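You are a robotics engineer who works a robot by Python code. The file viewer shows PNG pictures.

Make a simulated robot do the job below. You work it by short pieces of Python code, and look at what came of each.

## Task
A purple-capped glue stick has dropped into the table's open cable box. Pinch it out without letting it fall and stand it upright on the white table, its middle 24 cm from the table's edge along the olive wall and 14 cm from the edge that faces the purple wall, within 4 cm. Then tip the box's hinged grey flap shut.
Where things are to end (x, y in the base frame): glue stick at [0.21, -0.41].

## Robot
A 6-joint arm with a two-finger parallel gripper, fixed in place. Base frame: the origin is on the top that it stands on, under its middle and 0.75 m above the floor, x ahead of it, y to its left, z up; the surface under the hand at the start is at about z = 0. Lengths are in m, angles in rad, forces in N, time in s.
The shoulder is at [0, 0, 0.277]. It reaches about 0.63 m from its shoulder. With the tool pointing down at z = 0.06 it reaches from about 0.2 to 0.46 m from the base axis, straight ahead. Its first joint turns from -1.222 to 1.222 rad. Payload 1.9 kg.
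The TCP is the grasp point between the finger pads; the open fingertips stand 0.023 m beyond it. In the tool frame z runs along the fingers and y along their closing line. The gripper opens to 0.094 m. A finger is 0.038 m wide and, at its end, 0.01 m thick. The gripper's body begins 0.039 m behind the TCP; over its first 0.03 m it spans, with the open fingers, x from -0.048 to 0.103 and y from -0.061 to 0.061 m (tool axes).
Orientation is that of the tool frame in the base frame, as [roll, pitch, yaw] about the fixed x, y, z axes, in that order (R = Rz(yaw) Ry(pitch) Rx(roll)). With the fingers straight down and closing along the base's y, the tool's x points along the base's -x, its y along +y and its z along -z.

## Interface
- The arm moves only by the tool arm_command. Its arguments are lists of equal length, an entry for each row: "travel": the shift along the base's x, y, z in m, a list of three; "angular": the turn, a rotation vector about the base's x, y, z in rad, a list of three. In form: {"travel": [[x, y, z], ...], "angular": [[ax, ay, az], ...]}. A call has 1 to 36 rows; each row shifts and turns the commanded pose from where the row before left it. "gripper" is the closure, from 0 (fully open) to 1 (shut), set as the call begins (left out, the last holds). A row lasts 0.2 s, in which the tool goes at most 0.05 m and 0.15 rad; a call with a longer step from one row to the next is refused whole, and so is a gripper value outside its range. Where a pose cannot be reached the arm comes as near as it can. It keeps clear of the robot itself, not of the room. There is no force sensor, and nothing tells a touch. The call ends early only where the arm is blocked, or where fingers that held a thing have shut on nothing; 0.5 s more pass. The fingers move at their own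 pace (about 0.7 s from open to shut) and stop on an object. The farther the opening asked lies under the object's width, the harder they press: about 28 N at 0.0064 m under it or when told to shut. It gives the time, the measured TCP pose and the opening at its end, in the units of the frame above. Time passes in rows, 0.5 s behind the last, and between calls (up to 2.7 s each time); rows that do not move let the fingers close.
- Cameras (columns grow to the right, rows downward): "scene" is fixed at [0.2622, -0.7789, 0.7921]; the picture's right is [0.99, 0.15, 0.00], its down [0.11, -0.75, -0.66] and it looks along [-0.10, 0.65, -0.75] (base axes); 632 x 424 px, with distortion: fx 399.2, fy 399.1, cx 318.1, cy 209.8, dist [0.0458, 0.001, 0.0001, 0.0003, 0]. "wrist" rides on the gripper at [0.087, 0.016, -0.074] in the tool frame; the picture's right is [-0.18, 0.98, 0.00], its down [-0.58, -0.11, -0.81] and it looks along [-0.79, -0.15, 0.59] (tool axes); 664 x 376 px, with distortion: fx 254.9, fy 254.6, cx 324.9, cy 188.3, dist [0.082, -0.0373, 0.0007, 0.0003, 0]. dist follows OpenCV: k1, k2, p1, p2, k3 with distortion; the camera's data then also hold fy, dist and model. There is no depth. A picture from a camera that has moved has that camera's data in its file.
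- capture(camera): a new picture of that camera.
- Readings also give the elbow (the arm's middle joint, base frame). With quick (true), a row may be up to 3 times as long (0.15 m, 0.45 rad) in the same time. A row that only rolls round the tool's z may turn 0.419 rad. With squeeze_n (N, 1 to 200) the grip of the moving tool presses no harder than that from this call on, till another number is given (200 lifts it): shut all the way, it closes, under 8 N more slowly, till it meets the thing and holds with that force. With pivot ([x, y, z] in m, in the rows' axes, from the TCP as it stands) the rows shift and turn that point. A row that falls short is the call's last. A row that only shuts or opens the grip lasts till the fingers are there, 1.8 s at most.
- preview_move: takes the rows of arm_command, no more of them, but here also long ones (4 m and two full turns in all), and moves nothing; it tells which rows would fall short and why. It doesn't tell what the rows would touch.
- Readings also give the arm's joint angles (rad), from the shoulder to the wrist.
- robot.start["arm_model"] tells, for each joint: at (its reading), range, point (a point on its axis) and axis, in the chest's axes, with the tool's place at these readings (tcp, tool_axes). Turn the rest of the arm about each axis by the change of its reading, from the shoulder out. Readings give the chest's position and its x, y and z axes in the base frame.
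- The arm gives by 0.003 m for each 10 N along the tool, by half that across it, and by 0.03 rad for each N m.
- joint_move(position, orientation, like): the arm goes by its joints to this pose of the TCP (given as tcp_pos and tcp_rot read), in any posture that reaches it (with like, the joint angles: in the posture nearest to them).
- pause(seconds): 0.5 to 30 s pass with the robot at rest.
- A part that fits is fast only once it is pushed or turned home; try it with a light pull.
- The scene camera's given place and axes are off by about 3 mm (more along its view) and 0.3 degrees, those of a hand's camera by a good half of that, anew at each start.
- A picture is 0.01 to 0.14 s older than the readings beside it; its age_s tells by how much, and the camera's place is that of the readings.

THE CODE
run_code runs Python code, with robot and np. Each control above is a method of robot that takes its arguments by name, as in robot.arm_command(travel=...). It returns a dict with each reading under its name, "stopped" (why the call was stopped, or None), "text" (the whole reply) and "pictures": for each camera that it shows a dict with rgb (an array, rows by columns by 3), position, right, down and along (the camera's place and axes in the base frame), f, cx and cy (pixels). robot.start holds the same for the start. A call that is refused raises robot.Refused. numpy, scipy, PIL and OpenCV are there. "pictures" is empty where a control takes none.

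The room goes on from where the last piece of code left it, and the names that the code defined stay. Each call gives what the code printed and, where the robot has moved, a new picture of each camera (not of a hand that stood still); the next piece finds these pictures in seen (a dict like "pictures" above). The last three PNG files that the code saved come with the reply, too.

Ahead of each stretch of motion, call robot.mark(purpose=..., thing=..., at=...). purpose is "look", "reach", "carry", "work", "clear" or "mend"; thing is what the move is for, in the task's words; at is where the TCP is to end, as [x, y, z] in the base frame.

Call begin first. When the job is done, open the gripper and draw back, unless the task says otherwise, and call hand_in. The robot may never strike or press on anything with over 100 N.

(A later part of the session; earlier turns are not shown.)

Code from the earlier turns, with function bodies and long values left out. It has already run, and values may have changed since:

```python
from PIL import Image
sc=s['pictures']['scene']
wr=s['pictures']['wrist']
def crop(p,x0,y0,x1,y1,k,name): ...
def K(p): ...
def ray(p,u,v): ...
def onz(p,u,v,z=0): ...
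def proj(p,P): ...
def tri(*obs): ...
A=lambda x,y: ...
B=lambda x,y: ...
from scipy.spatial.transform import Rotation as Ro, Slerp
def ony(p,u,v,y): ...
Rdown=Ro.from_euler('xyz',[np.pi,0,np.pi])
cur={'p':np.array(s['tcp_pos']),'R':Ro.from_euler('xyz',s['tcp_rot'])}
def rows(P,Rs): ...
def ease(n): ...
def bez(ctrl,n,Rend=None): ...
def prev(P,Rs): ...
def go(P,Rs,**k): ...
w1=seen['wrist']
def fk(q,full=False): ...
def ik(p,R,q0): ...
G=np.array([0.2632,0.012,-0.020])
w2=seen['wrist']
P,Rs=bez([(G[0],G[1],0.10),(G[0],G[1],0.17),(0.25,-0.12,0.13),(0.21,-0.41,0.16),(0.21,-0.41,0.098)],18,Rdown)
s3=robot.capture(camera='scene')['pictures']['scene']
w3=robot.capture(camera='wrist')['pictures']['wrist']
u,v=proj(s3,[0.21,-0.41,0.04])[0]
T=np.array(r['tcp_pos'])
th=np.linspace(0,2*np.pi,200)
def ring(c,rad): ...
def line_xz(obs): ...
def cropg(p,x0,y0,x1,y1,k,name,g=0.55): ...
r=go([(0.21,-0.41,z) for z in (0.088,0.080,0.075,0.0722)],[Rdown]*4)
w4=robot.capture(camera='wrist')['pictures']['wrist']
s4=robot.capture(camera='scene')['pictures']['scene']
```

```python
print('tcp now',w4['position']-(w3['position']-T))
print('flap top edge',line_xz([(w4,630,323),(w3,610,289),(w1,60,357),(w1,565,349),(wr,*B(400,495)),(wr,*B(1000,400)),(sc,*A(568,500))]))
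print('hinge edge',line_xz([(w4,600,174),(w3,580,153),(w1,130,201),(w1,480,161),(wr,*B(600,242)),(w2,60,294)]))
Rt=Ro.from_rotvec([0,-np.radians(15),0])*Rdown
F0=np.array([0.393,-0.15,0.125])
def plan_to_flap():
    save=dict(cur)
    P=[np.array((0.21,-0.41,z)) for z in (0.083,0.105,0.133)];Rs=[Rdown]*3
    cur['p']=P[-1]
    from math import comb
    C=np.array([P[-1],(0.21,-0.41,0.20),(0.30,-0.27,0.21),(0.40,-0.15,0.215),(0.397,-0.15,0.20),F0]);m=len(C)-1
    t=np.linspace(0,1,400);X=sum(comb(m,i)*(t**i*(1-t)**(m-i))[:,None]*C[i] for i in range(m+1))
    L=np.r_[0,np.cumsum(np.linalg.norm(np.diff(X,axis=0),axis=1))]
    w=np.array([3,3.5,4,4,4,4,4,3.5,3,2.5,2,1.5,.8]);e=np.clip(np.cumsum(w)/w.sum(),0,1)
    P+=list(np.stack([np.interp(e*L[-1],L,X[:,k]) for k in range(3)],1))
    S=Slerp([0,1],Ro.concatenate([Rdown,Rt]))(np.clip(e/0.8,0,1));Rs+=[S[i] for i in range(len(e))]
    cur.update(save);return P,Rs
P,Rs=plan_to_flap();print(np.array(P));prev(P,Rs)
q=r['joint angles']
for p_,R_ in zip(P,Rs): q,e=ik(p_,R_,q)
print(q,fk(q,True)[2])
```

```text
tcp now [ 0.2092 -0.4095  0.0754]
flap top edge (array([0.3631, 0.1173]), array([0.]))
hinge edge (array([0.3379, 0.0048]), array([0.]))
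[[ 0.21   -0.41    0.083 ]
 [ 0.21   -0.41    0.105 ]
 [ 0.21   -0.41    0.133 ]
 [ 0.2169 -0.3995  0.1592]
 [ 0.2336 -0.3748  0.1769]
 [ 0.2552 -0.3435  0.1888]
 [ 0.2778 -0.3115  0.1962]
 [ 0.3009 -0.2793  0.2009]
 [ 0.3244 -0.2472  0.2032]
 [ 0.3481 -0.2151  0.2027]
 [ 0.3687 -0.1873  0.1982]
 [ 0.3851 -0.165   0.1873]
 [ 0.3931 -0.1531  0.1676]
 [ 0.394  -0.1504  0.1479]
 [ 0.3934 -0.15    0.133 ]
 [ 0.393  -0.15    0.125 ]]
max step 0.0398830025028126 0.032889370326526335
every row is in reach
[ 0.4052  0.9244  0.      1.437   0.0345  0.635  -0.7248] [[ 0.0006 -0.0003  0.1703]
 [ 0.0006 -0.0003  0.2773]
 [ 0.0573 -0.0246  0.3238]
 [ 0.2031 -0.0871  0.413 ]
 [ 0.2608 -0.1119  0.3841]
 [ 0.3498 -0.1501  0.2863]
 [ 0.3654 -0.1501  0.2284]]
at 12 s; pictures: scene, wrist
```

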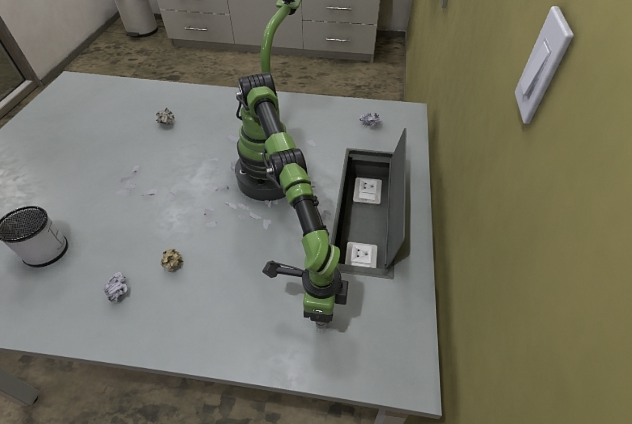

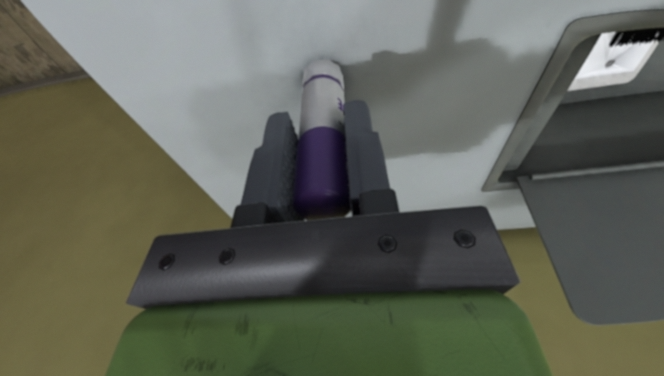

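```python
robot.mark(purpose='clear',thing='purple-capped glue stick',at=[0.21,-0.41,0.133])
r=go([cur['p']],[Rdown],gripper=0.36)
r=go(P[:3],Rs[:3])
```

```text
time: 12.5
tcp_pos: [0.2106, -0.4111, 0.0718]
tcp_rot: [3.141, 0.0, 3.139]
grip_width: 0.0602
joint angles: [1.098, 1.525, 0.0, 0.286, -0.469, 1.585, -1.566]
elbow: [0.1177, -0.2305, 0.2639]
joints allow a turn about the tool's z of: [4.538, -1.396]
chest position: [0.0006, -0.0003, 0.2773]
chest axes: [[1.0, 0.0, 0.0], [0.0, 1.0, 0.0], [0.0, 0.0, 1.0]]
time: 13.7
tcp_pos: [0.2128, -0.4119, 0.1364]
tcp_rot: [-3.137, 0.003, 3.141]
grip_width: 0.0602
joint angles: [1.094, 1.4, 0.0, 0.262, -0.553, 1.782, -1.648]
elbow: [0.1183, -0.2292, 0.2952]
joints allow a turn about the tool's z of: [4.712, -1.396]
chest position: [0.0006, -0.0003, 0.2773]
chest axes: [[1.0, 0.0, 0.0], [0.0, 1.0, 0.0], [0.0, 0.0, 1.0]]
at 14 s; pictures: scene, wrist
```

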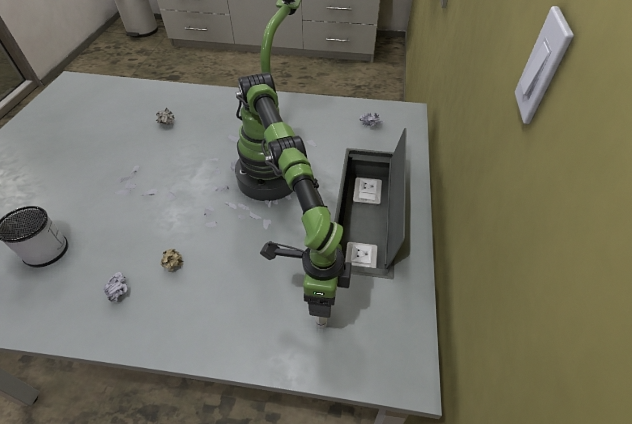

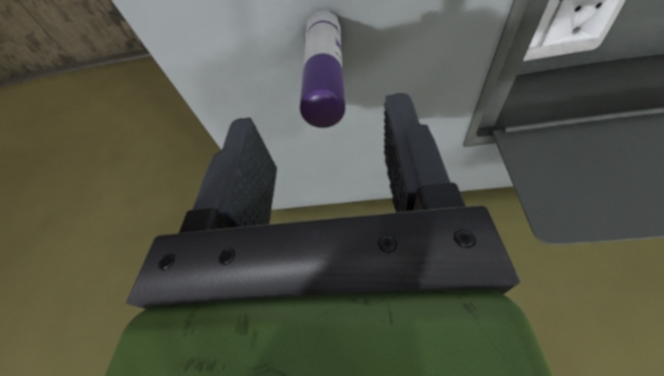

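```python
w5=seen['wrist']
robot.mark(purpose='reach',thing='hinged grey flap',at=F0.tolist())
r=go(P[3:],Rs[3:])
s6=robot.capture(camera='scene')['pictures']['scene'];crop(s6,330,110,470,290,6,'a.png')
```

```text
time: 16.8
tcp_pos: [0.3906, -0.1518, 0.1256]
tcp_rot: [-3.139, 0.262, 3.14]
grip_width: 0.0602
joint angles: [0.41, 0.922, 0.0, 1.438, 0.031, 0.637, -0.726]
elbow: [0.2029, -0.087, 0.414]
joints allow a turn about the tool's z of: [3.665, -2.269]
chest position: [0.0006, -0.0003, 0.2773]
chest axes: [[1.0, 0.0, 0.0], [0.0, 1.0, 0.0], [0.0, 0.0, 1.0]]
at 17 s; pictures: scene, wrist, a.png
```

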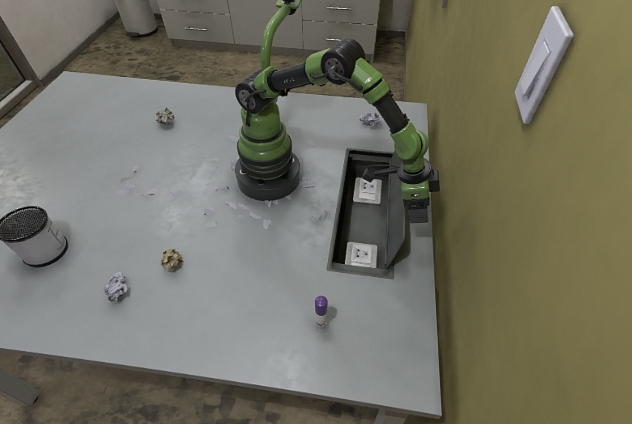

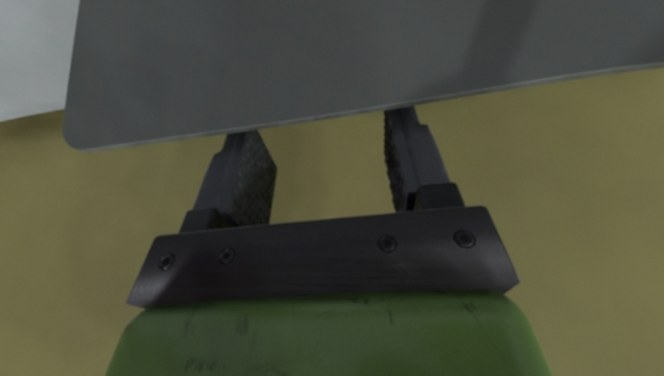

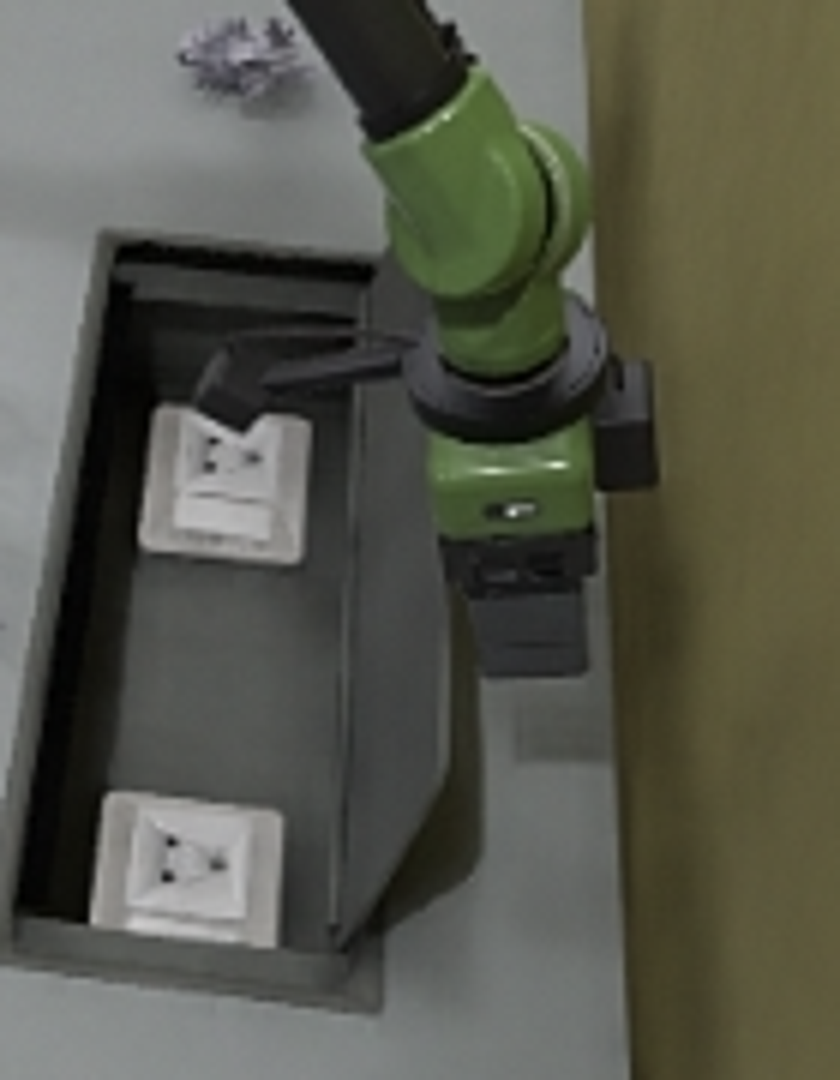

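```python
def arc(a,rad=0.102): a=np.radians(a);return np.array([0.340-rad*np.cos(a)+0.0124,-0.15,-0.002+rad*np.sin(a)+0.027])
P=[arc(a) for a in (106,99,92,84,76,69,65)]
robot.mark(purpose='work',thing='hinged grey flap',at=P[-1].tolist())
r=go(P,[Rt]*len(P))
```

```text
time: 18.6
tcp_pos: [0.3089, -0.1505, 0.117]
tcp_rot: [-3.139, 0.262, 3.14]
grip_width: 0.0602
joint angles: [0.515, 0.75, 0.0, 1.93, 0.433, 0.304, -1.068]
elbow: [0.169, -0.0945, 0.4511]
joints allow a turn about the tool's z of: [4.014, -1.92]
chest position: [0.0006, -0.0003, 0.2773]
chest axes: [[1.0, 0.0, 0.0], [0.0, 1.0, 0.0], [0.0, 0.0, 1.0]]
at 19 s; pictures: scene, wrist
```

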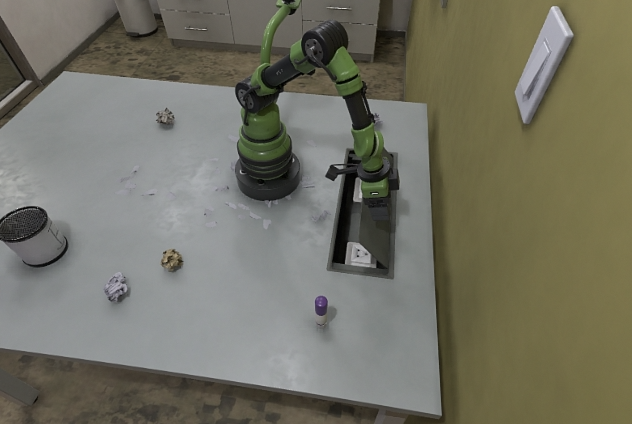

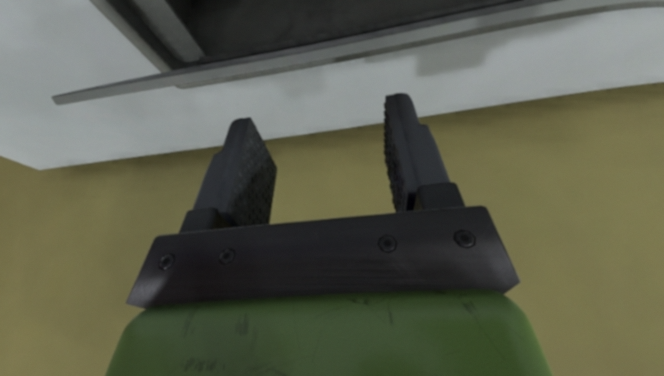

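```python
a=robot.capture(camera='scene');print(a['text']);s7=a['pictures']['scene'];w7=robot.capture(camera='wrist')['pictures']['wrist']
crop(seen['scene'],310,115,450,295,5,'a.png');crop(s7,310,115,450,295,5,'b.png');crop(w7,0,0,664,376,1,'c.png')
```

```text
taken
at 19 s; pictures: a.png, b.png, c.png
```

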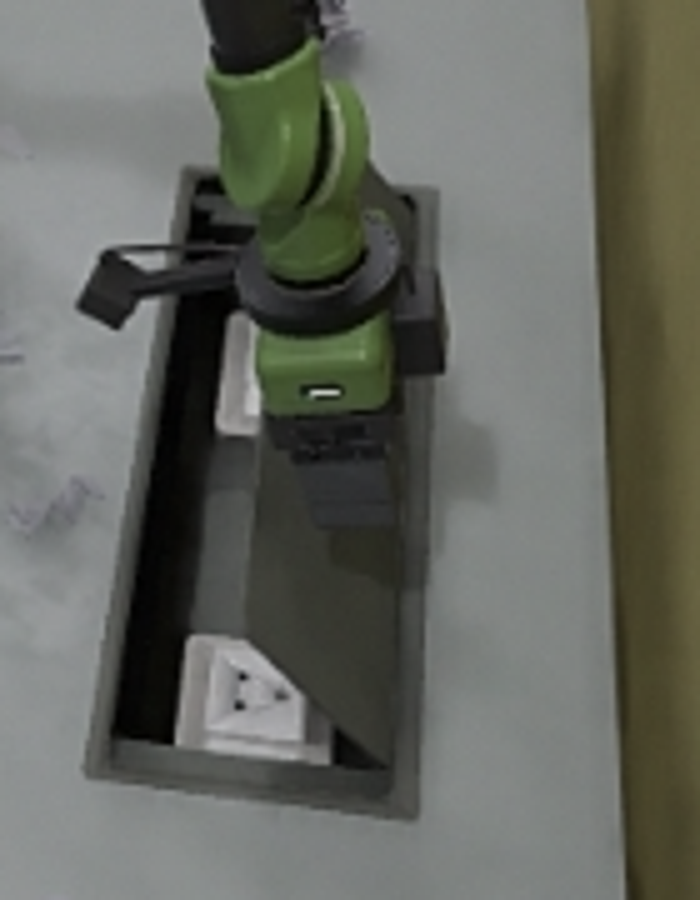

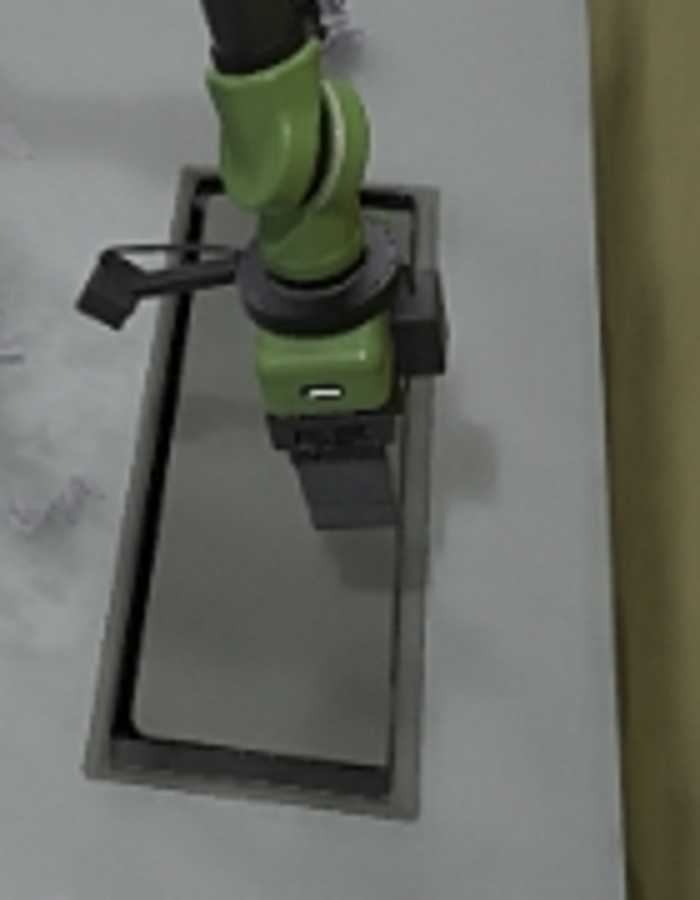

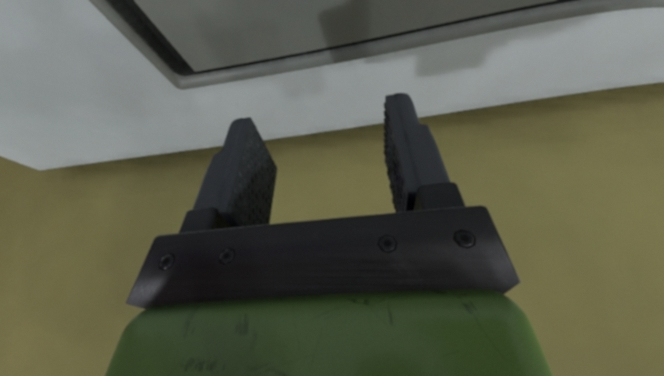

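```python
C5=lambda x,y:(310+(x+.5)/5-.5,115+(y+.5)/5-.5)
print('flap near edge at z=0',onz(s7,*C5(150,738)),onz(s7,*C5(385,766)),'front edge',onz(s7,*C5(133,710)))
E=np.array([0.24,-0.17,0.27])
robot.mark(purpose='clear',thing='hinged grey flap',at=E.tolist())
P,Rs=bez([(0.29,-0.155,0.20),E],7,Rdown)
r=go(P,Rs,gripper=0.0)
s8=robot.capture(camera='scene')['pictures']['scene']
crop(s8,290,130,450,345,5,'a.png')
print('stick top',tri((s8,321,300.5),(w5,323,108)),'foot',onz(s8,321,324))
```

```text
flap near edge at z=0 [ 0.2328 -0.2521  0.    ] [ 0.3428 -0.2508  0.    ] front edge [ 0.223  -0.2376  0.    ]
time: 21.1
tcp_pos: [0.2385, -0.1711, 0.2691]
tcp_rot: [3.142, 0.003, -3.141]
grip_width: 0.094
joint angles: [0.621, 0.323, 0.0, 1.759, -0.346, 1.244, -0.965]
elbow: [0.0848, -0.0599, 0.5146]
joints allow a turn about the tool's z of: [3.84, -1.92]
chest position: [0.0006, -0.0003, 0.2773]
chest axes: [[1.0, 0.0, 0.0], [0.0, 1.0, 0.0], [0.0, 0.0, 1.0]]
stick top (array([ 0.2106, -0.4098,  0.097 ]), [0.0009, 0.0009]) foot [ 0.212  -0.4111  0.    ]
at 21 s; pictures: scene, wrist, a.png
```

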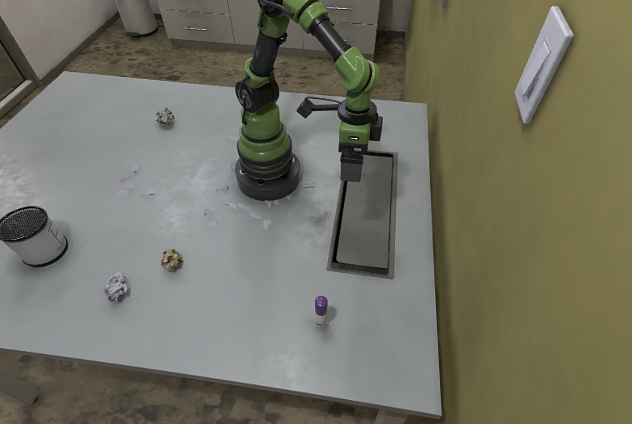

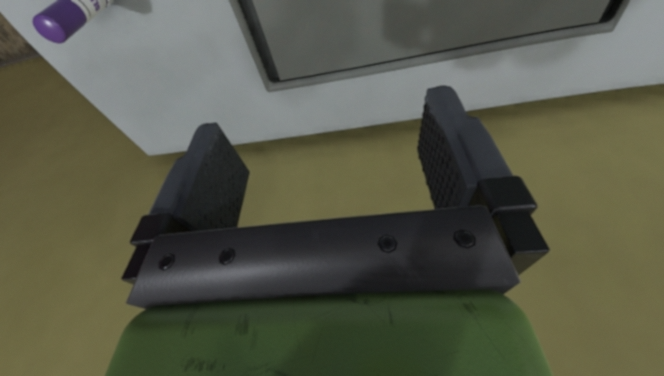

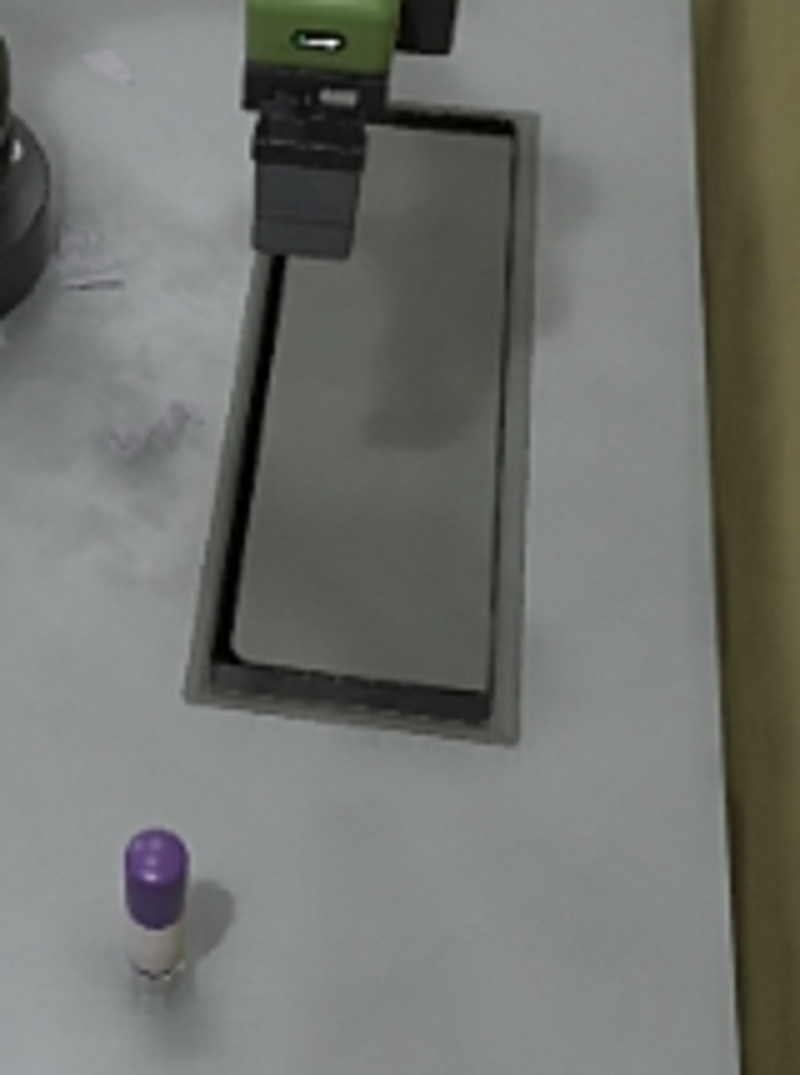

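Request:
hand_in()

```text
Handed in.
```

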